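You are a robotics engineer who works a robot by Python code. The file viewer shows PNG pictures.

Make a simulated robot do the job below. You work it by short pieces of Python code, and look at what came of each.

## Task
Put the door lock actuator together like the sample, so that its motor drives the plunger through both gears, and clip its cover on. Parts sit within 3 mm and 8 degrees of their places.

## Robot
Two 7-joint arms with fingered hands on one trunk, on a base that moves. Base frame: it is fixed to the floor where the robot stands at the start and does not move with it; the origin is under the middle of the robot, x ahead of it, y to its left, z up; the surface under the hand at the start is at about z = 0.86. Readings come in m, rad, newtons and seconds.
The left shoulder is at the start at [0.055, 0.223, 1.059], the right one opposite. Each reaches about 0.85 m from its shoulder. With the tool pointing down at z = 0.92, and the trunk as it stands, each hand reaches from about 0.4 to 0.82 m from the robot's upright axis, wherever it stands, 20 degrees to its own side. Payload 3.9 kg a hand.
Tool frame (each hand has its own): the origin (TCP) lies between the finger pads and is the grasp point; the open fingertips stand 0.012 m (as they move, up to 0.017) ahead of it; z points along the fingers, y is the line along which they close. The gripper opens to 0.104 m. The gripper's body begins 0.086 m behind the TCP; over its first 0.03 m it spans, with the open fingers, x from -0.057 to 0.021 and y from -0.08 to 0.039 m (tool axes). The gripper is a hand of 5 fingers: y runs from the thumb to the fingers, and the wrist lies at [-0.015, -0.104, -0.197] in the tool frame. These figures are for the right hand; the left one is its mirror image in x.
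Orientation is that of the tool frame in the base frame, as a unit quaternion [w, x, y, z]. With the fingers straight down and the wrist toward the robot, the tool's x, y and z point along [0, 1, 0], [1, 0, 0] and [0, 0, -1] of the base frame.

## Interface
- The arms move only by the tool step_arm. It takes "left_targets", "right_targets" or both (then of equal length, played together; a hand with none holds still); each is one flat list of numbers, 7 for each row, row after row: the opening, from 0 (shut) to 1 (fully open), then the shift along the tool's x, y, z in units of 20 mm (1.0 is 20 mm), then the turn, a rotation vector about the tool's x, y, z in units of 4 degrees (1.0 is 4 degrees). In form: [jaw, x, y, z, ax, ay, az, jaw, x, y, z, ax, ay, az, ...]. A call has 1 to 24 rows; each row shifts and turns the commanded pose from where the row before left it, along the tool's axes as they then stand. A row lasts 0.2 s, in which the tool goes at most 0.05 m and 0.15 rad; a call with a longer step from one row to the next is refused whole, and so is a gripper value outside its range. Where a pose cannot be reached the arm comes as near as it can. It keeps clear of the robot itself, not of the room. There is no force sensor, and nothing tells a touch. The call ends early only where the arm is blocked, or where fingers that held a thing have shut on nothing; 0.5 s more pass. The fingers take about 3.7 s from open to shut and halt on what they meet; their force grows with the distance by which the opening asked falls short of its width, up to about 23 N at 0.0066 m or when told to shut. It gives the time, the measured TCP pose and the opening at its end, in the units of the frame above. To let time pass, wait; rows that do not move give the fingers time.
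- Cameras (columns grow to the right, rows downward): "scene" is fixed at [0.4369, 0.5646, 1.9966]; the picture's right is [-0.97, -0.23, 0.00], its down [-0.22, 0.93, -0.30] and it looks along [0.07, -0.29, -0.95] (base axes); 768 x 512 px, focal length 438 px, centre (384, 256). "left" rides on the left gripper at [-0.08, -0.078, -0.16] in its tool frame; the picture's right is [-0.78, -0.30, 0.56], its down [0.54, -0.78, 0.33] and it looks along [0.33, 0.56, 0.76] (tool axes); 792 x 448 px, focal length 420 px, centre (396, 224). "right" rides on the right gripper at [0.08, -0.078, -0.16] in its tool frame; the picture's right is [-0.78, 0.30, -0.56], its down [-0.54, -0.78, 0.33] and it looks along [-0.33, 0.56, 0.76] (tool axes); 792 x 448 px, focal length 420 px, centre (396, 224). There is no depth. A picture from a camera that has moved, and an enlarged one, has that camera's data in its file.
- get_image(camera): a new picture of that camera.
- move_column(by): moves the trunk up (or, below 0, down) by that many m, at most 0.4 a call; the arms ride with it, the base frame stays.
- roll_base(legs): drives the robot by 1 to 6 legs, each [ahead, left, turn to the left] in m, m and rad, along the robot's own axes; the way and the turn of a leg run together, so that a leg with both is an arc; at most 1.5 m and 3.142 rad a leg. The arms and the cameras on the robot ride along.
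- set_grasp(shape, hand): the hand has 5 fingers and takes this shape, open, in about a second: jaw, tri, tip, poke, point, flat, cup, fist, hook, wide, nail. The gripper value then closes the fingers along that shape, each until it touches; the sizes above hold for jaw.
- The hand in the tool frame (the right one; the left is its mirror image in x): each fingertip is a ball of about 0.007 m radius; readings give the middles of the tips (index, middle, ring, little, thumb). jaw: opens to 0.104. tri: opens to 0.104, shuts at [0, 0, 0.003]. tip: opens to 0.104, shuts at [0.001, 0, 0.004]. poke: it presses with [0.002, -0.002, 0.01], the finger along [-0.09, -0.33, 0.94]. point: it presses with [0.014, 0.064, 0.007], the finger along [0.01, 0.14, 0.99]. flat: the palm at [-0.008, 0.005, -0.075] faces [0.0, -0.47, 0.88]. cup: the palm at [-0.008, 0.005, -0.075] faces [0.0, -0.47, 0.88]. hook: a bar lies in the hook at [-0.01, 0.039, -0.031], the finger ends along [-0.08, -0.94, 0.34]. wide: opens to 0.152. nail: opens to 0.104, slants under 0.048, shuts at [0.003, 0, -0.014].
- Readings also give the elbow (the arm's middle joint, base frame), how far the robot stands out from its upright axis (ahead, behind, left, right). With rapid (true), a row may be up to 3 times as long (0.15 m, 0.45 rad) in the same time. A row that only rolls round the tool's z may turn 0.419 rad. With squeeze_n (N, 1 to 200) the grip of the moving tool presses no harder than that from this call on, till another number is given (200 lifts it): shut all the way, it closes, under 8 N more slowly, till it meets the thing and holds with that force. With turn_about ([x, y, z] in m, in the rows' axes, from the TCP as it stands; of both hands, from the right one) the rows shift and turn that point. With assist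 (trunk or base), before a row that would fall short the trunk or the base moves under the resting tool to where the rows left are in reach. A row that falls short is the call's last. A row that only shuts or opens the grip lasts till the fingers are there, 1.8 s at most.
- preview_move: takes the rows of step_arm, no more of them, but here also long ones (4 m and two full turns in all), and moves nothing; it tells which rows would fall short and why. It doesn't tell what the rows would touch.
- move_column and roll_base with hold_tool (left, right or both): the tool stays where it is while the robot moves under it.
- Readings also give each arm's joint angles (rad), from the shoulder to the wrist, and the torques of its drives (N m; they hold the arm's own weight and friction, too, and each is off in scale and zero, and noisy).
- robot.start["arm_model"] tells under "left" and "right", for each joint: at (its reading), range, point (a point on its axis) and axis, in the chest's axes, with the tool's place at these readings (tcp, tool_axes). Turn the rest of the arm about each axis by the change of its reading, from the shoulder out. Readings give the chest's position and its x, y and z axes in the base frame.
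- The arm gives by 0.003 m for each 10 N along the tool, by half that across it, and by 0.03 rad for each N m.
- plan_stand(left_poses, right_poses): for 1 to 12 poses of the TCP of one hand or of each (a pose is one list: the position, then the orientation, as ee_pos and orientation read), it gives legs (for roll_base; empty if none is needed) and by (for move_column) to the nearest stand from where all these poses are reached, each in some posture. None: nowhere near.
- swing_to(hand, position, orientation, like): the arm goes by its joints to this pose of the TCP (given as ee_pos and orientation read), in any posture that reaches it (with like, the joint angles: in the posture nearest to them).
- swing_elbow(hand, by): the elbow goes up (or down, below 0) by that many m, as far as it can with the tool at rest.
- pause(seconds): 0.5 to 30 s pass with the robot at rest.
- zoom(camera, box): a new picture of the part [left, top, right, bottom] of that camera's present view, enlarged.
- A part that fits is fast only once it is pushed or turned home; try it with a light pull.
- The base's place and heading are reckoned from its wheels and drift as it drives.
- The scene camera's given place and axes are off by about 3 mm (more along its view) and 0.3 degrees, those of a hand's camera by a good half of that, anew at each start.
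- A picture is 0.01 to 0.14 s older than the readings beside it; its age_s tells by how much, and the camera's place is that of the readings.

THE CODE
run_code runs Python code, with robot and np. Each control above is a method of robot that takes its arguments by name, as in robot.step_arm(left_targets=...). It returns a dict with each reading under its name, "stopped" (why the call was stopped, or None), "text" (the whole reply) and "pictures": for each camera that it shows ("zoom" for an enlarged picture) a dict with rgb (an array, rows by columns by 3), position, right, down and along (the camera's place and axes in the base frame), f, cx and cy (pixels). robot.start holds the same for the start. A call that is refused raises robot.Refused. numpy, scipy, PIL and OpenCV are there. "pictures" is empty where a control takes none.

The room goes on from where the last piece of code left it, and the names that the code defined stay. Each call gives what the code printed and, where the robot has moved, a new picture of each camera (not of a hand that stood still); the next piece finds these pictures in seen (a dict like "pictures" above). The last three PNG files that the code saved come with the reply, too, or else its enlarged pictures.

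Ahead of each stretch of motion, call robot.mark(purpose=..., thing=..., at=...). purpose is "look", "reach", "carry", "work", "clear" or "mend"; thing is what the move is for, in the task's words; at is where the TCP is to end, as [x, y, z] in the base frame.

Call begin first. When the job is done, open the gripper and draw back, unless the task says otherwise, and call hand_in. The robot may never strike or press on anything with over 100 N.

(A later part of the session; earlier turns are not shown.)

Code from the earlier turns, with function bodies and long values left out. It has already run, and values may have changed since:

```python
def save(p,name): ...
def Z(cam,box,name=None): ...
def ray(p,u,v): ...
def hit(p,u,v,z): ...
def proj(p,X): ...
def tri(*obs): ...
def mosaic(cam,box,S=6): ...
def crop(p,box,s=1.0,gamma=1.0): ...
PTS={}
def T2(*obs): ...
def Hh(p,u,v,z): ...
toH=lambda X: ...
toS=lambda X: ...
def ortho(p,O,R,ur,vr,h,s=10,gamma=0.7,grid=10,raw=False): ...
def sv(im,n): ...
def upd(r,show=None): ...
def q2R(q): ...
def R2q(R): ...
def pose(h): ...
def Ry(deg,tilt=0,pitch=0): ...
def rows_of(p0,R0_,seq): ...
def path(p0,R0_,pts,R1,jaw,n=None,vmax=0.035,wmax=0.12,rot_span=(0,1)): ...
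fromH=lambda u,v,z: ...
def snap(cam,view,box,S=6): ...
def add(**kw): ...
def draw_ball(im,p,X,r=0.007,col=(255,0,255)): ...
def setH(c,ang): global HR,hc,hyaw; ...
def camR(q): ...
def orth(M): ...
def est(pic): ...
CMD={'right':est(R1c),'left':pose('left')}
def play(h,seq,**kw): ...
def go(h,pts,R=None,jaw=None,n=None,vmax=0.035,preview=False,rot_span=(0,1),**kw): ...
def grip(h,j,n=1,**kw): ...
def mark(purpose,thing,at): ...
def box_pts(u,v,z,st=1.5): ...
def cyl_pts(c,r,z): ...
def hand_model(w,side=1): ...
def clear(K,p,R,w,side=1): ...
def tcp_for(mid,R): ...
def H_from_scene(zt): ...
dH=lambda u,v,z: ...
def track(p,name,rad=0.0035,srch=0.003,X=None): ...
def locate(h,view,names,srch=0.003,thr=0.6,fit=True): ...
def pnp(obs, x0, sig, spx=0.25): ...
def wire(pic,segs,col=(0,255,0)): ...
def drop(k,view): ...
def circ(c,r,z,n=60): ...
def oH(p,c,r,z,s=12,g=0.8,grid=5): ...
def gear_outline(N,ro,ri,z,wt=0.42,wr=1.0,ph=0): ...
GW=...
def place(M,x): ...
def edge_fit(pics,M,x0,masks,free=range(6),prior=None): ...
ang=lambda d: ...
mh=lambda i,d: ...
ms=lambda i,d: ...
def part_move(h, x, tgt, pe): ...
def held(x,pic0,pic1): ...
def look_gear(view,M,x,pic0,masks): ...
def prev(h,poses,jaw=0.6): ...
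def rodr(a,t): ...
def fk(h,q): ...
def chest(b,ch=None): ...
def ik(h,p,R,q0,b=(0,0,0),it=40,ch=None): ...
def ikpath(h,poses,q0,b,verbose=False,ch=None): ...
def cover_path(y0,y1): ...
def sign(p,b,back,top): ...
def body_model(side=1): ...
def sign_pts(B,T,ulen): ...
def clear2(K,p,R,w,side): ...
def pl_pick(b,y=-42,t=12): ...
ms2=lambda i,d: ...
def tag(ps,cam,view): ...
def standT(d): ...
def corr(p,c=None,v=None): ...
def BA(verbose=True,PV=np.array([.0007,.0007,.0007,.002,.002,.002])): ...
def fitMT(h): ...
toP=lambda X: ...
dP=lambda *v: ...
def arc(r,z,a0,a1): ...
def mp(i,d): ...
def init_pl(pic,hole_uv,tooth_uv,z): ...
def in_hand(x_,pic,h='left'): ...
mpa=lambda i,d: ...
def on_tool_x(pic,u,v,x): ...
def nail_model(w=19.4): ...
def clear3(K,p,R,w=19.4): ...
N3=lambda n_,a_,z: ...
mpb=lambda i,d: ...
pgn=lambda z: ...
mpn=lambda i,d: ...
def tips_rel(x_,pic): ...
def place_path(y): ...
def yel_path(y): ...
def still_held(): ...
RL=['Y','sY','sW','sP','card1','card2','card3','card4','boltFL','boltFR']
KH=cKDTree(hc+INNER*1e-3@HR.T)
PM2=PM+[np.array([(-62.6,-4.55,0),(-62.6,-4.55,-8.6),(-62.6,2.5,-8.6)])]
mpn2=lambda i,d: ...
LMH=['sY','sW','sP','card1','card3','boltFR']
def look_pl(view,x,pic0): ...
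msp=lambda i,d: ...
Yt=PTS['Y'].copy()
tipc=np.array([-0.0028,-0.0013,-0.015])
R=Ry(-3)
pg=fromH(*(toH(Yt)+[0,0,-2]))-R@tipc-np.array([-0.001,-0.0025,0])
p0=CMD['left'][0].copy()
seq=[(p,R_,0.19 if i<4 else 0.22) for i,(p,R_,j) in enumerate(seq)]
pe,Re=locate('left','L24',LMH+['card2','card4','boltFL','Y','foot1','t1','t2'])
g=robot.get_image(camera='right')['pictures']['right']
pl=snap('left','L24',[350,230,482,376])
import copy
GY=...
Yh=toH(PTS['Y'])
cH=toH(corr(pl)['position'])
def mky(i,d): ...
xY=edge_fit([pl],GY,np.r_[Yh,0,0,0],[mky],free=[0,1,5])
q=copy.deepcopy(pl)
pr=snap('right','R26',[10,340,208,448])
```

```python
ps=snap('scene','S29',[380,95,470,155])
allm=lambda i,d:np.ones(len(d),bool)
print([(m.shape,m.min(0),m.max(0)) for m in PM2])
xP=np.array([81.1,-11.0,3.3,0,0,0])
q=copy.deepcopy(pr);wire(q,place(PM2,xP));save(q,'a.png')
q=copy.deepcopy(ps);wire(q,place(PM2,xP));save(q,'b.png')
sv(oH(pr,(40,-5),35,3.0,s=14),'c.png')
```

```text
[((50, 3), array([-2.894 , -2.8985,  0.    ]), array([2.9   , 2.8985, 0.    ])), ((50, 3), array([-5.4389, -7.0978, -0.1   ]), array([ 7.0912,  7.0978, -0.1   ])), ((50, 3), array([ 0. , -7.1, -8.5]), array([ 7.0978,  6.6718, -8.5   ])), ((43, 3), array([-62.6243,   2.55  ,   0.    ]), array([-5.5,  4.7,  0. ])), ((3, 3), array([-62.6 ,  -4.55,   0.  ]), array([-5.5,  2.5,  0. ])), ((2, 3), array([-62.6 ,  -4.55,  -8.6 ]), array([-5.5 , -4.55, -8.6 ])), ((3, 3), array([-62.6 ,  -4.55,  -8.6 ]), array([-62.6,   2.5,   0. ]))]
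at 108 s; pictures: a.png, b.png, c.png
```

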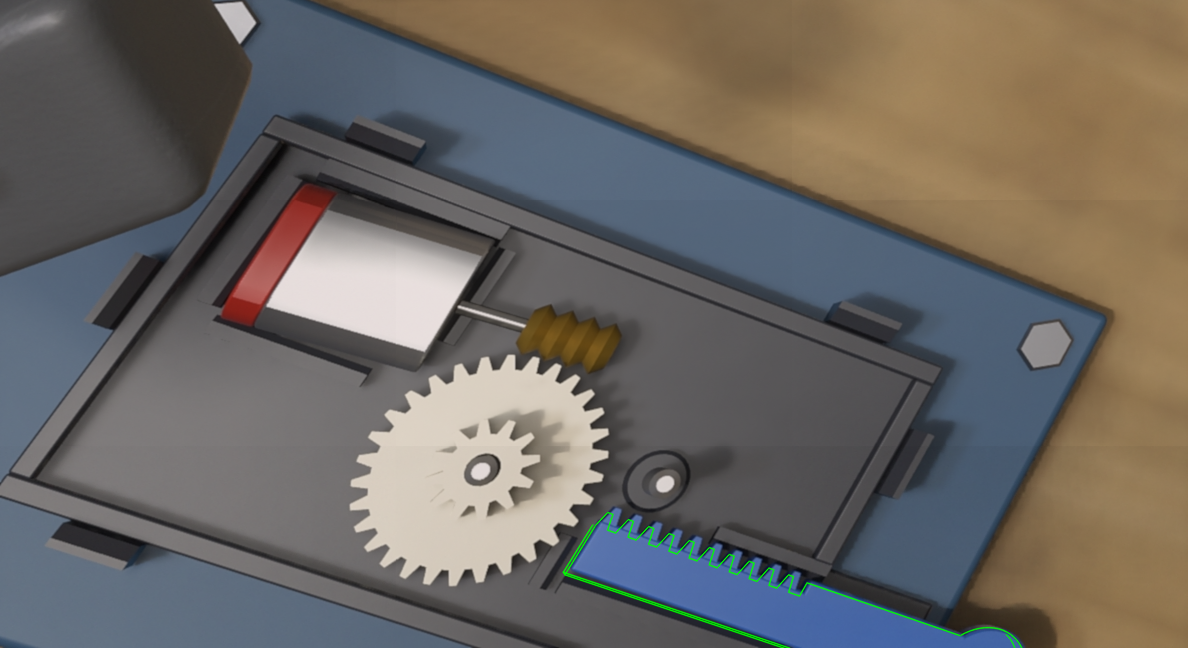

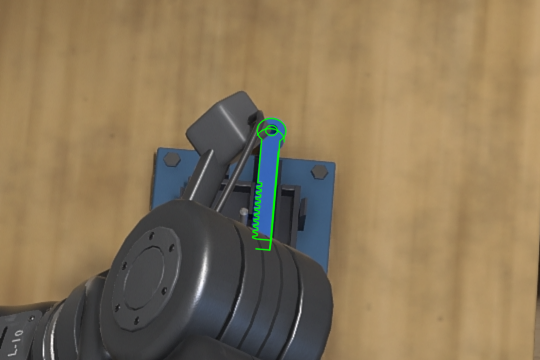

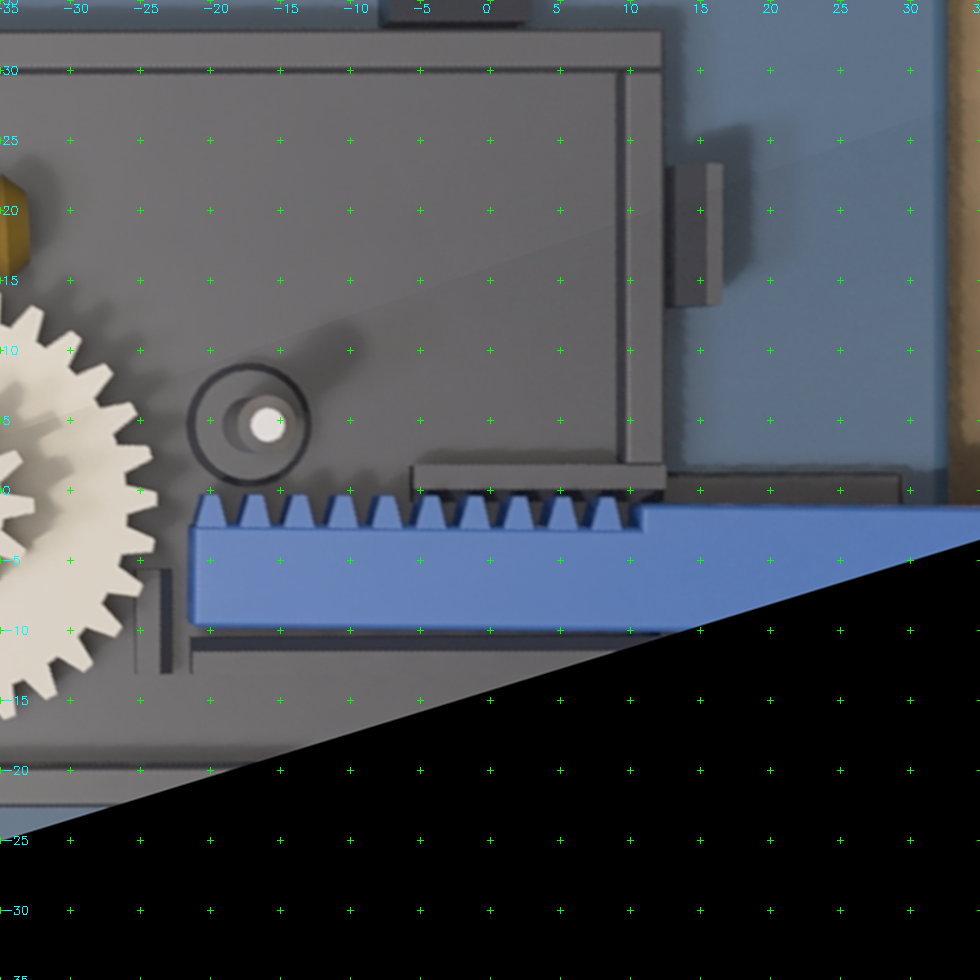

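```python
def mr(i,d): return (np.ones(len(d),bool) if i==3 else ((d[:,0]<-35) if i==4 else np.zeros(len(d),bool)))
def ms(i,d): return (d[:,0]>-55) if i in(0,1,3,4) else np.zeros(len(d),bool)
xP=edge_fit([pr,ps],PM2,xP+[.3,.5,0,0,0,-.4],[mr,ms],free=[0,1,2,4,5])
# grasp: hub axis at tool (-2.6,-1.0); tip middles 7.2 mm over the disc
R=CMD['left'][1]
tgt=fromH(*(xY[:3]+[0,0,-9+7.6]))-Re@np.array([-0.0026,-0.0012,-0.0148])
pn=CMD['left'][0]+tgt-pe;print(pn,(pn-CMD['left'][0])*1e3)
mark('reach','yellow gear',pn)
go('left',[pn+[0,0,0.008],pn],n=4)
pe,Re=locate('left','L25',['card1','card4','boltFL','Y'])
pl=snap('left','L25',[330,230,462,376])
xY=edge_fit([pl],GY,xY,[lambda i,d:mky(i,d)&((d[:,1]<10)|(i<2))&((d[:,0]>0)|(i<2))],free=[0,1,5])
print('gear in tool',Re.T@(fromH(*xY[:3])-pe)*1e3)
save(crop(pl,[0,0,792,876],1,0.6),'a.png')
```

```text
fit [ 81.04 -11.     4.55   0.     5.31  -1.07] 1.744
[ 0.5947 -0.0109  0.8748] [ -0.779   -1.4481 -19.9111]
t 108.9 left [ 0.5953 -0.0096  0.8749] yaw -3.08 z-axis [ 0.0015  0.0042 -1.    ] w 0.0231 
 tips [[-0.0013, 0.0182, -0.0135], [0.0095, -0.0035, -0.0486], [0.0243, -0.0065, -0.0554], [0.0372, -0.0085, -0.0621], [-0.0018, -0.0186, -0.0157]] 
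 q [1.841, 0.623, -1.641, 1.911, 1.012, -1.405, 1.405] tau [14.58, -1.28, 6.97, -1.85, -0.64, 0.07, -0.18]
 reading-aim mm [0.6 1.3 0.1] deg [ 0.24 -0.09 -0.08]
[('card1', 0.97, (1.25, -0.0)), ('card4', 0.93, (1.08, 0.17)), ('boltFL', 0.93, (1.17, 0.67)), ('Y', 0.78, (1.92, 0.42))]
H [ 0.499  -0.1456  0.8766] 7.161714644167674
mount [-0.0792 -0.0772 -0.1599]
est [ 0.5947 -0.0126  0.8752] H [-120.0413  111.5216   -1.3988] est-aim [ 0.  -1.7  0.4] est-reading [-0.6 -3.   0.3] rot [ 0.08 -0.1   0.13]
tips H [array([-115.6,  129.2,   12.1]), array([-121.5,   92.9,   14.3])]
fit [-117.96  110.02   15.05    0.      0.     -0.46] 0.665
gear in tool [ -2.2818  -1.0859 -16.455 ]
at 109 s; pictures: scene, left, a.png
```

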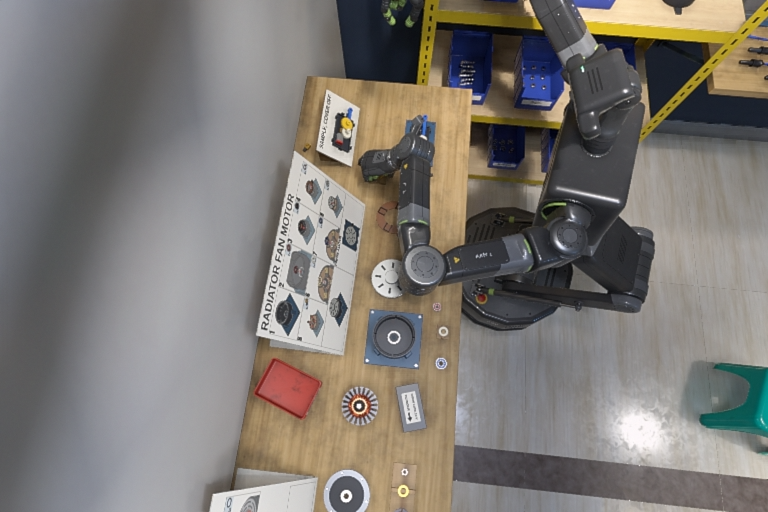

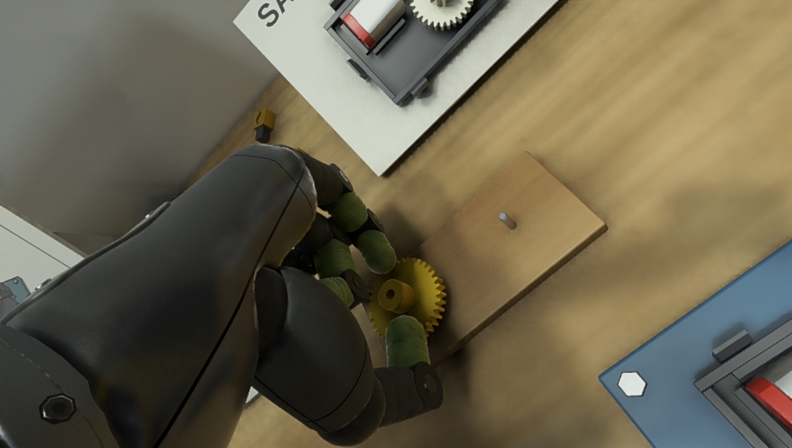

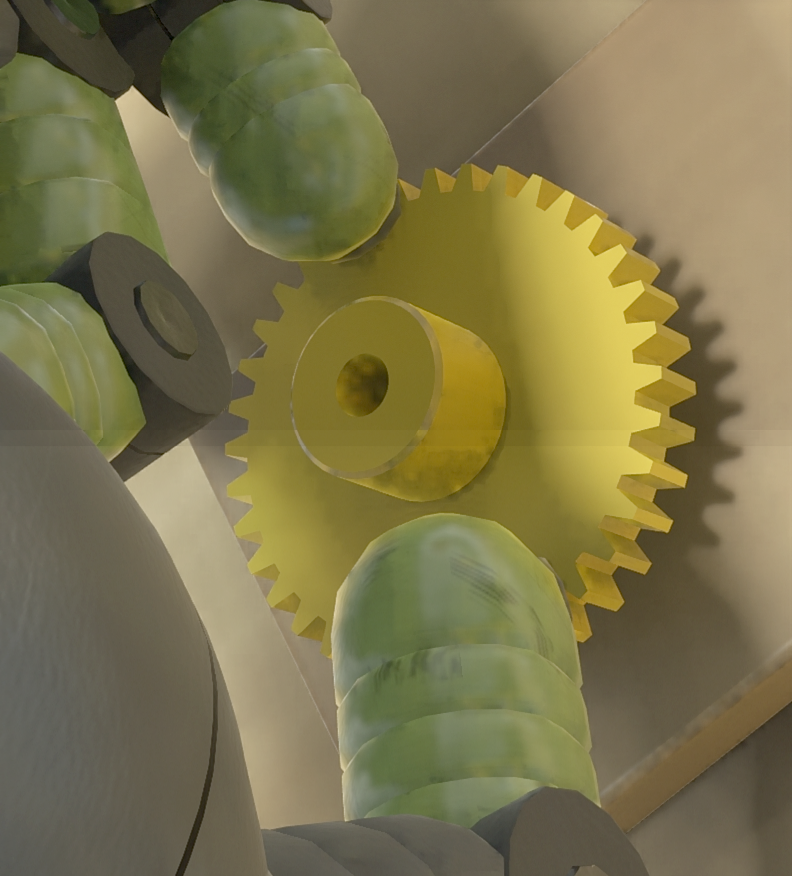

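```python
grip('left',0,2,squeeze_n=5)
pe,Re=locate('left','L26',['card1','card4','boltFL'])
pl=snap('left','L26',[330,230,462,376])
mkh=lambda i,d:mky(i,d)&(((d[:,1]<12)&(d[:,0]>0))|(i<2))
xY1=edge_fit([pl],GY,xY,[mkh])
print('gear in tool',Re.T@(fromH(*xY1[:3])-pe)*1e3)
q=crop(pl,[0,0,792,876],1,0.6);wire(q,place(GY[:3],xY1));save(q,'a.png')
```

```text
t 110.6 left [ 0.5953 -0.0096  0.8747] yaw -3.08 z-axis [-0.0013  0.0043 -1.    ] w 0.009 
 tips [[-0.0031, 0.0111, -0.0139], [0.0076, -0.0047, -0.0546], [0.0245, -0.0063, -0.062], [0.0359, -0.0073, -0.0663], [-0.0014, -0.0122, -0.0158]] 
 q [1.841, 0.621, -1.641, 1.911, 1.012, -1.407, 1.405] tau [15.21, -0.56, 7.29, -1.46, -0.7, 0.09, -0.19]
 reading-aim mm [ 0.6  1.3 -0.1] deg [ 0.25  0.07 -0.08]
[('card1', 0.99, (0.92, -0.08)), ('card4', 0.93, (0.67, -0.0)), ('boltFL', 0.92, (0.92, 0.42))]
H [ 0.499  -0.1456  0.8766] 7.162460823304812
mount [-0.0792 -0.0772 -0.16  ]
est [ 0.5947 -0.0126  0.8751] H [-119.9949  111.4948   -1.5277] est-aim [ 0.  -1.7  0.2] est-reading [-0.6 -3.   0.4] rot [ 0.1  -0.03  0.14]
tips H [array([-115. ,  121.9,   12.4]), array([-120.7,   99.2,   14.3])]
fit [-117.86  110.07   15.41   -1.75    0.87    3.91] 0.631
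gear in tool [ -2.3241  -1.02   -16.9449]
at 111 s; pictures: scene, left, a.png
```

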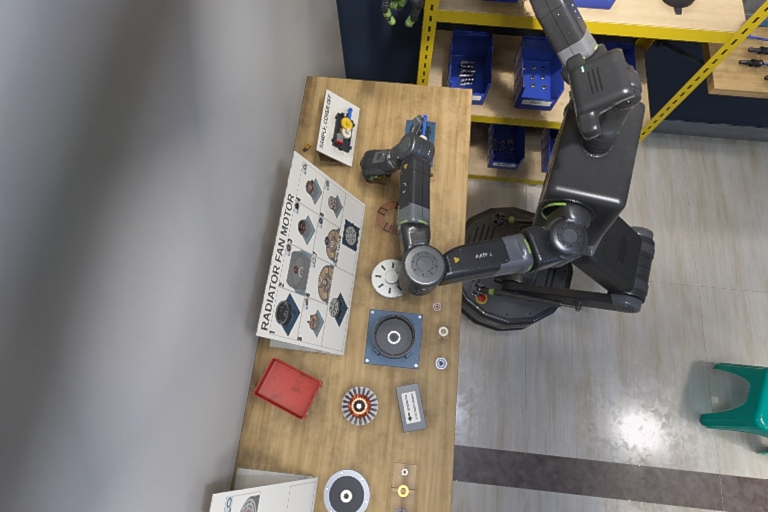

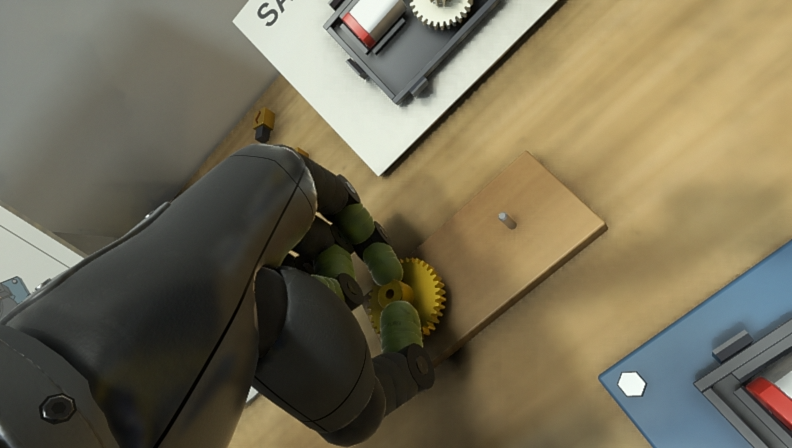

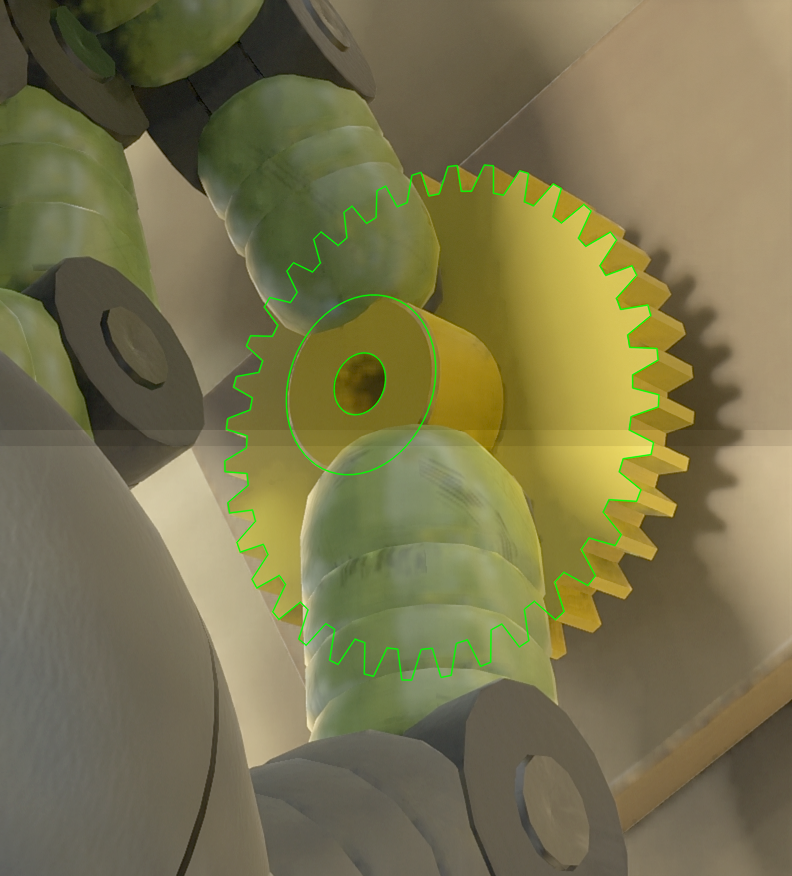

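```python
pl0=pl
mark('carry','yellow gear',fromH(23.2,-0.55,4.6))
p0=CMD['left'][0].copy();R=CMD['left'][1]
play('left',[(p0+[0,0,z],R,0) for z in (0.003,0.008,0.012)])
def look_y(view,x,pic0,names,mk=None):
    pe,Re=locate('left',view,names,srch=0.004)
    a=snap('left',view,[330,230,462,376]);x0=held(x,pic0,a);print('pred',x0.round(2))
    x1=edge_fit([a],GY,x0,[mk or mkh]);print('gear in tool',Re.T@(fromH(*x1[:3])-pe)*1e3)
    q=crop(a,[0,0,792,876],1,0.6);wire(q,place(GY[:3],x1));save(q,'a.png');return x1,a,pe,Re
xY2,pl2,pe,Re=look_y('L27',xY1,pl0,['card1','card4','boltFL'])
```

```text
t 111.7 left [ 0.5968 -0.0093  0.8868] yaw -3.08 z-axis [ 0.0015  0.0042 -1.    ] w 0.0078 
 tips [[-0.0043, 0.0096, -0.0138], [0.0082, -0.0033, -0.0573], [0.0247, -0.0049, -0.0641], [0.0372, -0.0063, -0.0691], [-0.0014, -0.0122, -0.0158]] 
 q [1.861, 0.623, -1.623, 1.908, 1.037, -1.422, 1.389] tau [15.47, -1.3, 7.45, -1.71, -0.68, 0.01, -0.23]
 reading-aim mm [ 2.1  1.6 -0. ] deg [ 0.24 -0.09 -0.08]
[('card1', 0.98, (0.92, -0.0)), ('card4', 0.92, (0.67, -0.25)), ('boltFL', 0.93, (0.75, -0.25))]
H [ 0.499  -0.1456  0.8766] 7.159358384635254
mount [-0.0792 -0.0772 -0.16  ]
est [ 0.5949 -0.0122  0.8874] H [-120.3902  111.7172   10.8281] est-aim [ 0.2 -1.3  0.6] est-reading [-1.9 -2.9  0.6] rot [ 0.08 -0.11  0.19]
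tips H [array([-114.5,  120.4,   24.6]), array([-121.1,   99.4,   26.6])]
pred [-118.25  110.29   27.77   -1.68    0.84    3.95]
fit [-118.22  110.08   27.24   -2.95    0.29    1.26] 0.626
gear in tool [ -2.3982  -1.2048 -16.4223]
at 112 s; pictures: scene, left, a.png
```

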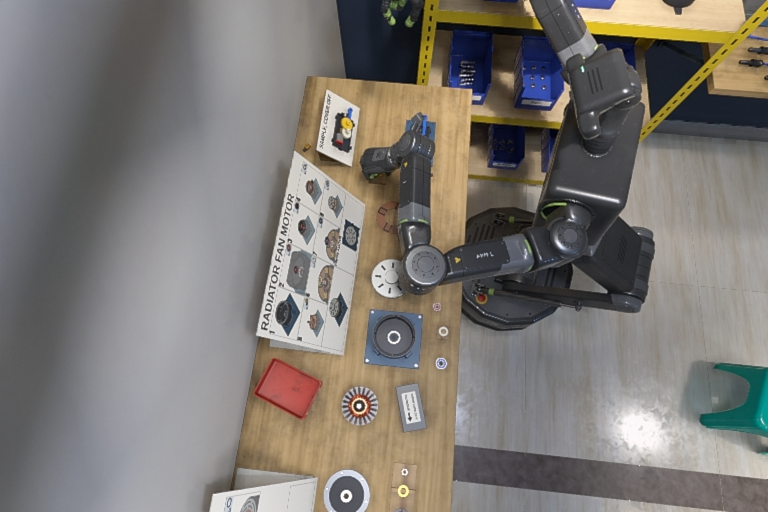

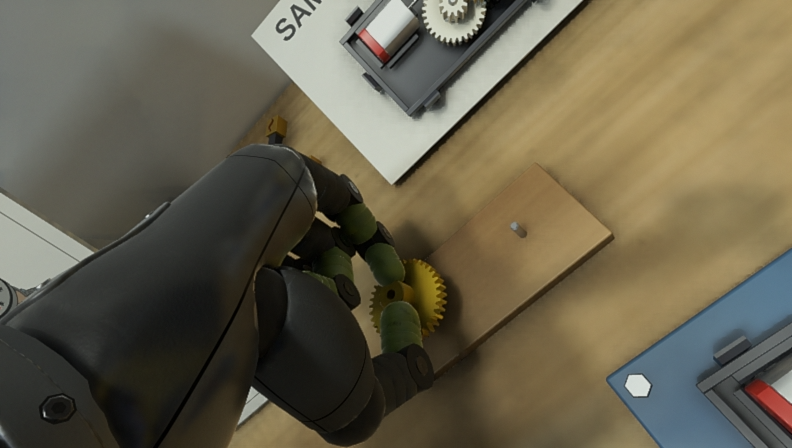

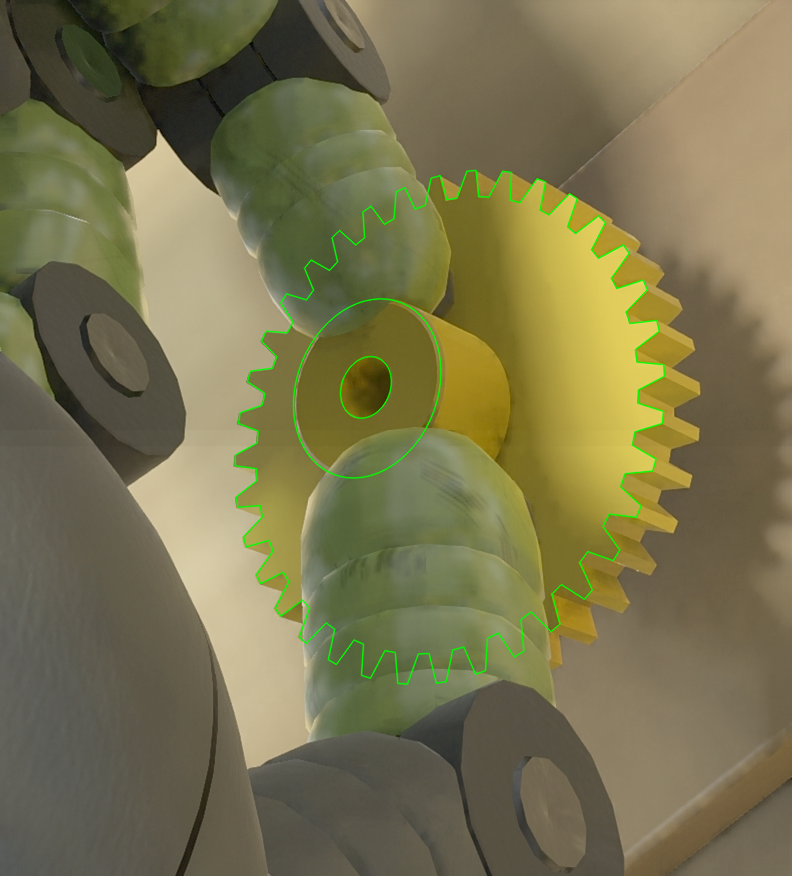

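```python
upd(robot.pause(seconds=1.0),'left')
xY3,pl3,pe,Re=look_y('L28',xY2,pl2,['card1','card4','boltFL'])
save(crop(pl3,[150,100,750,700],1.6,0.55),'b.png')
```

```text
t 112.7 left [ 0.5967 -0.0095  0.8866] yaw -3.08 z-axis [-0.0013  0.0043 -1.    ] w 0.0078 
 tips [[-0.0043, 0.0096, -0.0138], [0.0082, -0.0033, -0.0573], [0.0247, -0.0049, -0.0641], [0.0372, -0.0063, -0.0691], [-0.0014, -0.0122, -0.0158]] 
 q [1.859, 0.623, -1.623, 1.908, 1.037, -1.422, 1.389] tau [15.02, -0.7, 7.32, -1.56, -0.74, 0.09, -0.16]
[('card1', 0.99, (0.75, -0.0)), ('card4', 0.92, (0.58, -0.17)), ('boltFL', 0.93, (0.75, -0.17))]
H [ 0.499  -0.1456  0.8766] 7.157295515989858
mount [-0.0792 -0.0771 -0.16  ]
est [ 0.5948 -0.0124  0.8871] H [-120.2391  111.6079   10.5619] est-aim [ 0.1 -1.5  0.3] est-reading [-1.9 -2.9  0.5] rot [ 0.07 -0.09  0.18]
tips H [array([-114.3,  120.3,   24.4]), array([-121. ,   99.3,   26.3])]
pred [-118.07  109.99   26.99   -2.98    0.29    1.24]
fit [-118.07  110.02   26.99   -2.98    0.38    1.2 ] 0.613
gear in tool [ -2.3868  -1.1644 -16.4341]
at 113 s; pictures: scene, a.png, b.png
```

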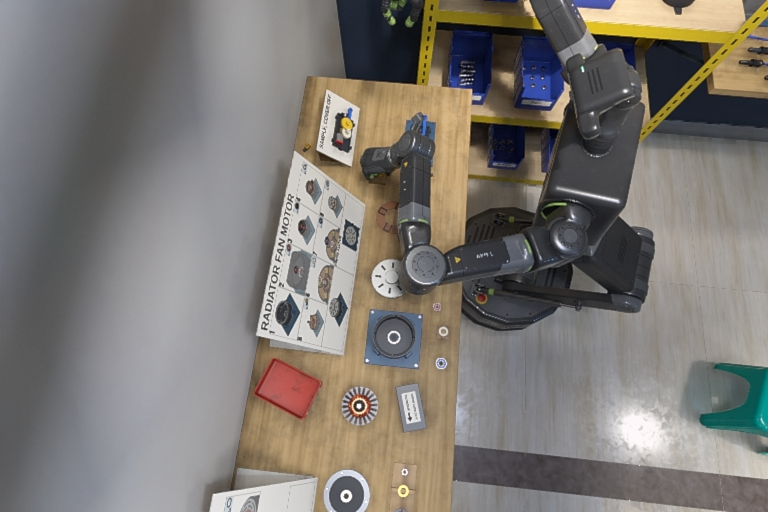

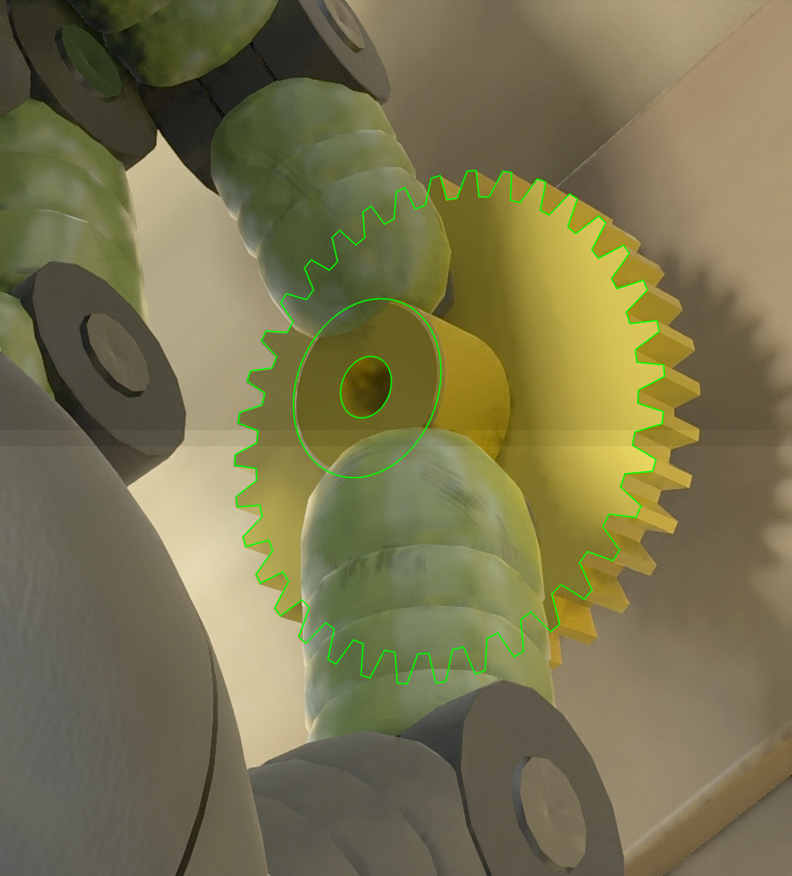

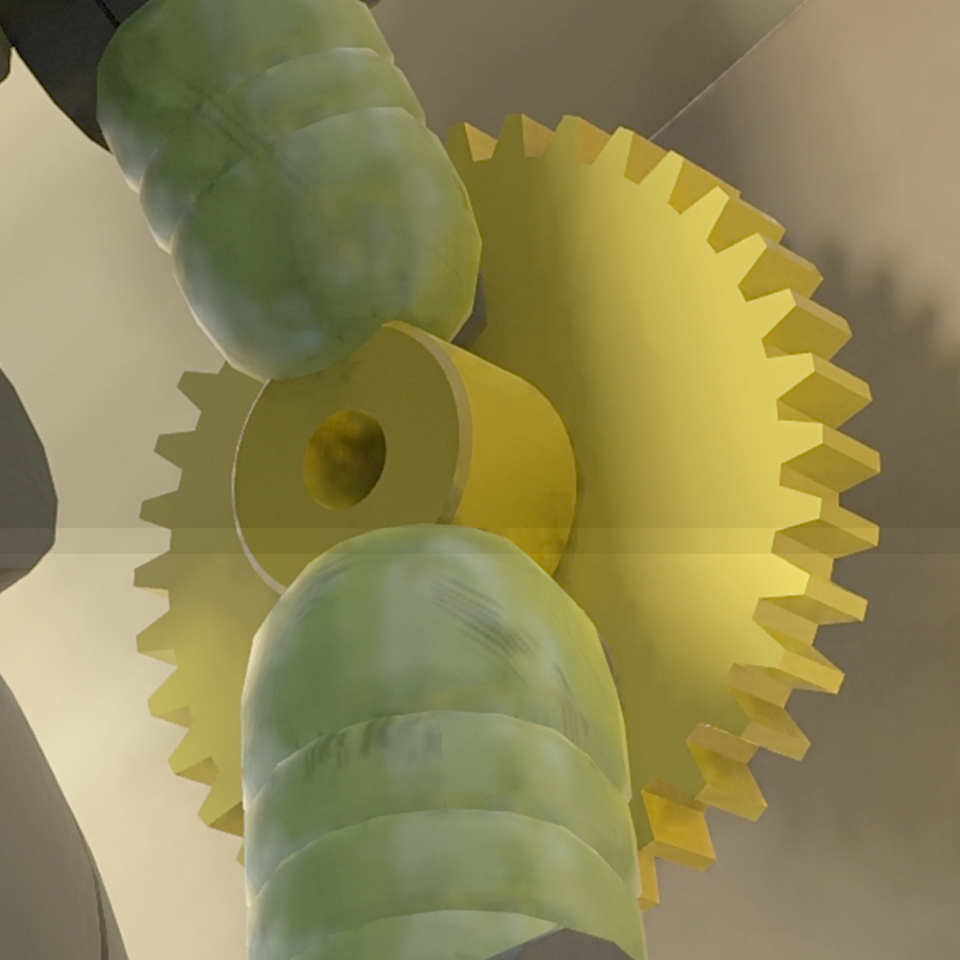

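```python
p0=CMD['left'][0].copy();R=CMD['left'][1]
play('left',[(p0+[0,0,z],R,0) for z in (0.005,0.012,0.018)])
xY4,pl4,pe,Re=look_y('L29',xY3,pl3,['card1','card4','boltFL','sW'])
```

```text
t 113.7 left [ 0.5964 -0.0093  0.9041] yaw -3.08 z-axis [-0.0013  0.0043 -1.    ] w 0.0074 
 tips [[-0.0031, 0.0104, -0.014], [0.0082, -0.0033, -0.0573], [0.0247, -0.0049, -0.0641], [0.0372, -0.0063, -0.0691], [-0.0031, -0.0128, -0.0148]] 
 q [1.894, 0.623, -1.614, 1.901, 1.077, -1.433, 1.374] tau [15.52, -0.3, 7.51, -1.54, -0.72, 0.07, -0.21]
 reading-aim mm [ 1.7  1.6 -0.7] deg [ 0.25  0.07 -0.08]
[('card1', 0.99, (1.67, -0.08)), ('card4', 0.8, (1.92, -0.25)), ('boltFL', 0.93, (1.75, -0.33)), ('sW', 0.93, (1.83, -0.08))]
H [ 0.499  -0.1456  0.8766] 7.154187121803702
mount [-0.0792 -0.0771 -0.16  ]
est [ 0.5945 -0.0118  0.9047] H [-120.8876  111.4188   28.1714] est-aim [-0.2 -0.9 -0.1] est-reading [-1.9 -2.5  0.6] rot [ 0.2  -0.1   0.21]
tips H [array([-116. ,  121.1,   42.2]), array([-120. ,   98.2,   42.9])]
pred [-118.7   109.86   44.59   -2.96    0.51    1.23]
fit [-118.82  109.41   44.37   -1.07    0.94    3.37] 0.607
gear in tool [ -2.3272  -1.5929 -16.2135]
at 114 s; pictures: scene, left, a.png
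```

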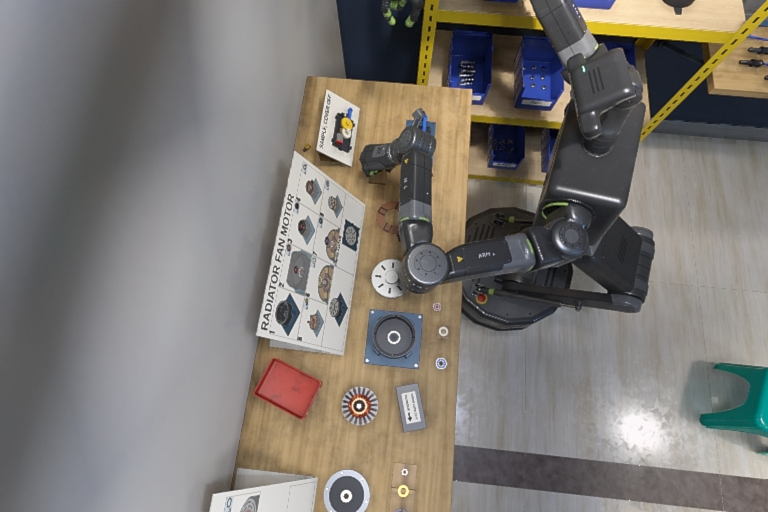

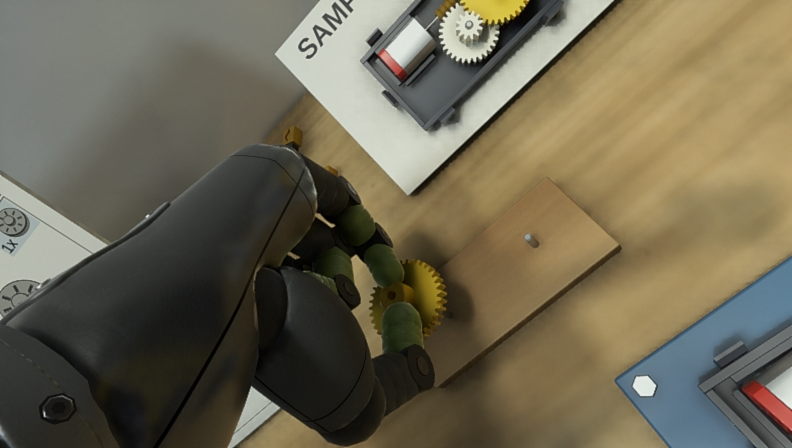

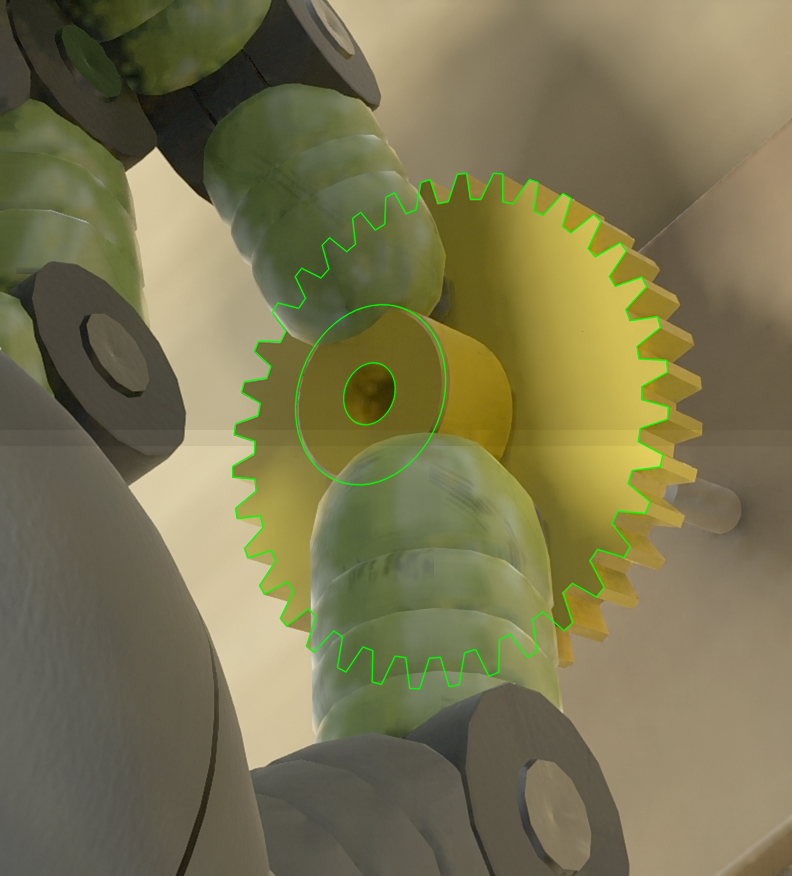

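```python
pn,Rn=part_move('left',xY4,np.array([23.2,-0.55,48.5,0,0,13.4]),pe)
p0=CMD['left'][0].copy()
print(p0,pn)
mark('carry','yellow gear',pn-[0,0,0.027])
go('left',[p0*0.7+pn*0.3+[0,0,0.012],pn*0.9+p0*0.1+[0,0,0.012],pn],Rn,n=12)
xY5,pl5,pe,Re=look_y('L30',xY4,pl4,LMH+['card4','boltNR'])
```

```text
[ 0.5947 -0.0109  0.9048] [ 0.5032 -0.1654  0.9089]
t 117.2 left [ 0.5045 -0.1643  0.9076] yaw 6.97 z-axis [ 0.0284 -0.0011 -0.9996] w 0.0079 
 tips [[-0.0031, 0.0104, -0.014], [0.0082, -0.0033, -0.0573], [0.0247, -0.0049, -0.0641], [0.0372, -0.0063, -0.0691], [-0.0031, -0.0128, -0.0148]] 
 q [1.918, 0.099, -1.599, 1.812, 1.112, -1.747, 1.897] tau [14.64, 0.98, 7.1, -1.76, -0.77, -0.33, -0.14]
 reading-aim mm [ 1.3  1.1 -1.3] deg [ 0.48 -0.31 -0.05]
[('sY', 0.86, (0.25, -1.08)), ('sW', 0.77, (-0.17, -1.5)), ('sP', 0.97, (-0.08, -1.33)), ('card1', 0.96, (0.42, -1.58)), ('card3', 0.86, (-0.17, -1.42)), ('boltFR', 0.84, (-0.5, -1.25)), ('card4', 0.21, (3.0, -2.25)), ('boltNR', 0.54, (-0.67, -1.33))]
H [ 0.499  -0.1456  0.8766] 7.150829601825819
mount [-0.0792 -0.0771 -0.1601]
est [ 0.5031 -0.1669  0.9079] H [21.587   1.3972 31.3153] est-aim [-0.1 -1.5 -1. ] est-reading [-1.4 -2.6  0.3] rot [ 0.39 -0.23  0.07]
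tips H [array([24.6, 11.4, 45.6]), array([ 24.6, -11.8,  45.8])]
pred [23.84 -0.62 47.51  0.21  0.14 13.27]
fit [24.07 -0.52 47.44  0.14 -0.88 14.82] 0.46
gear in tool [ -2.5847  -1.4822 -16.1547]
at 117 s; pictures: scene, left, a.png
```

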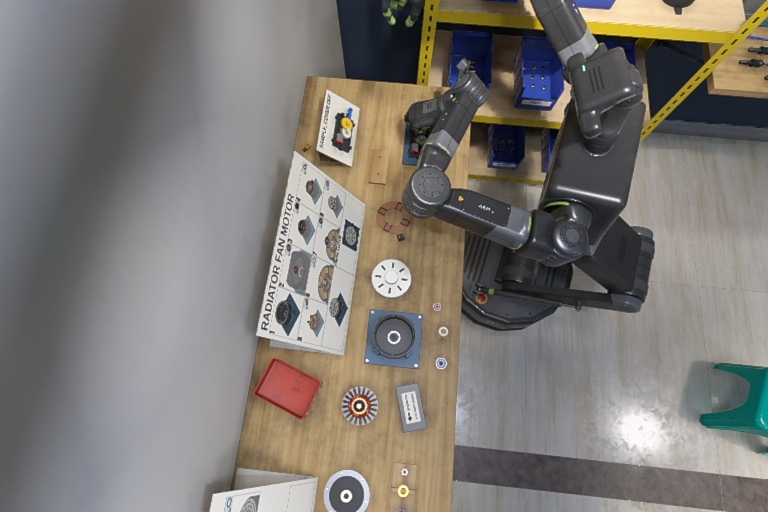

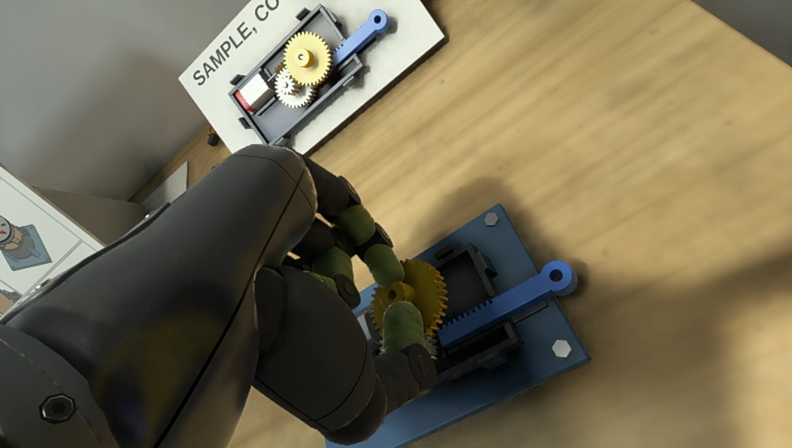

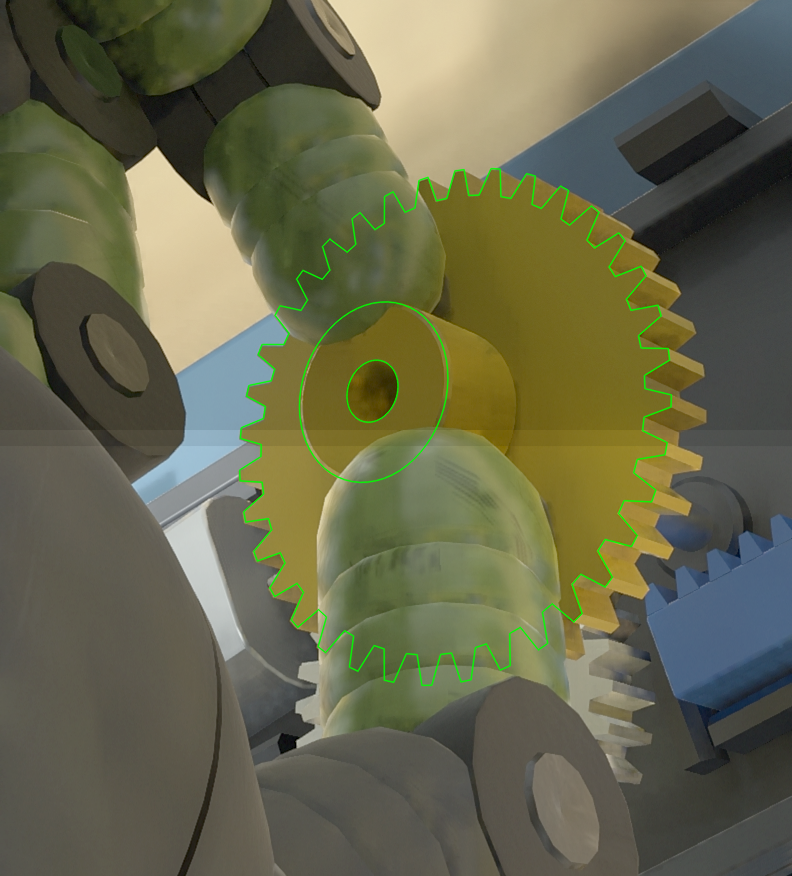

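```python
ph_=snap('left','L30',[420,200,600,380])
def mlp(i,d): return (d[:,0]>-70) if i in(0,1,2,3,4) else np.zeros(len(d),bool)
xP=edge_fit([ph_,pr],PM2,np.array([81.3,-10.8,3.4,0,0,-0.4]),[mlp,mr])
q=crop(ph_,[0,0,1080,1080],1,0.55)
rect=lambda a,b,z:[(-a,-b,z),(a,-b,z),(a,b,z),(-a,b,z),(-a,-b,z)]
save(q,'b.png')
wire(q,place(PM2,xP)+[rect(53,28,0),circ((23.2,-0.55),4.3,-2.3),[(23.2,-0.55,-2.3),(23.2,-0.55,19.5)]]+[circ(toH(PTS[k])[:2],1,toH(PTS[k])[2]) for k in('boltFR','boltNR')])
save(q,'a.png')
sv(oH(ph_,(23.2,-0.55),10,-2.3,s=40,g=0.5,grid=2),'c.png')
```

```text
fit [ 81.58 -10.95   4.17  -1.75   0.31  -0.82] 1.502
at 117 s; pictures: b.png, a.png, c.png
```

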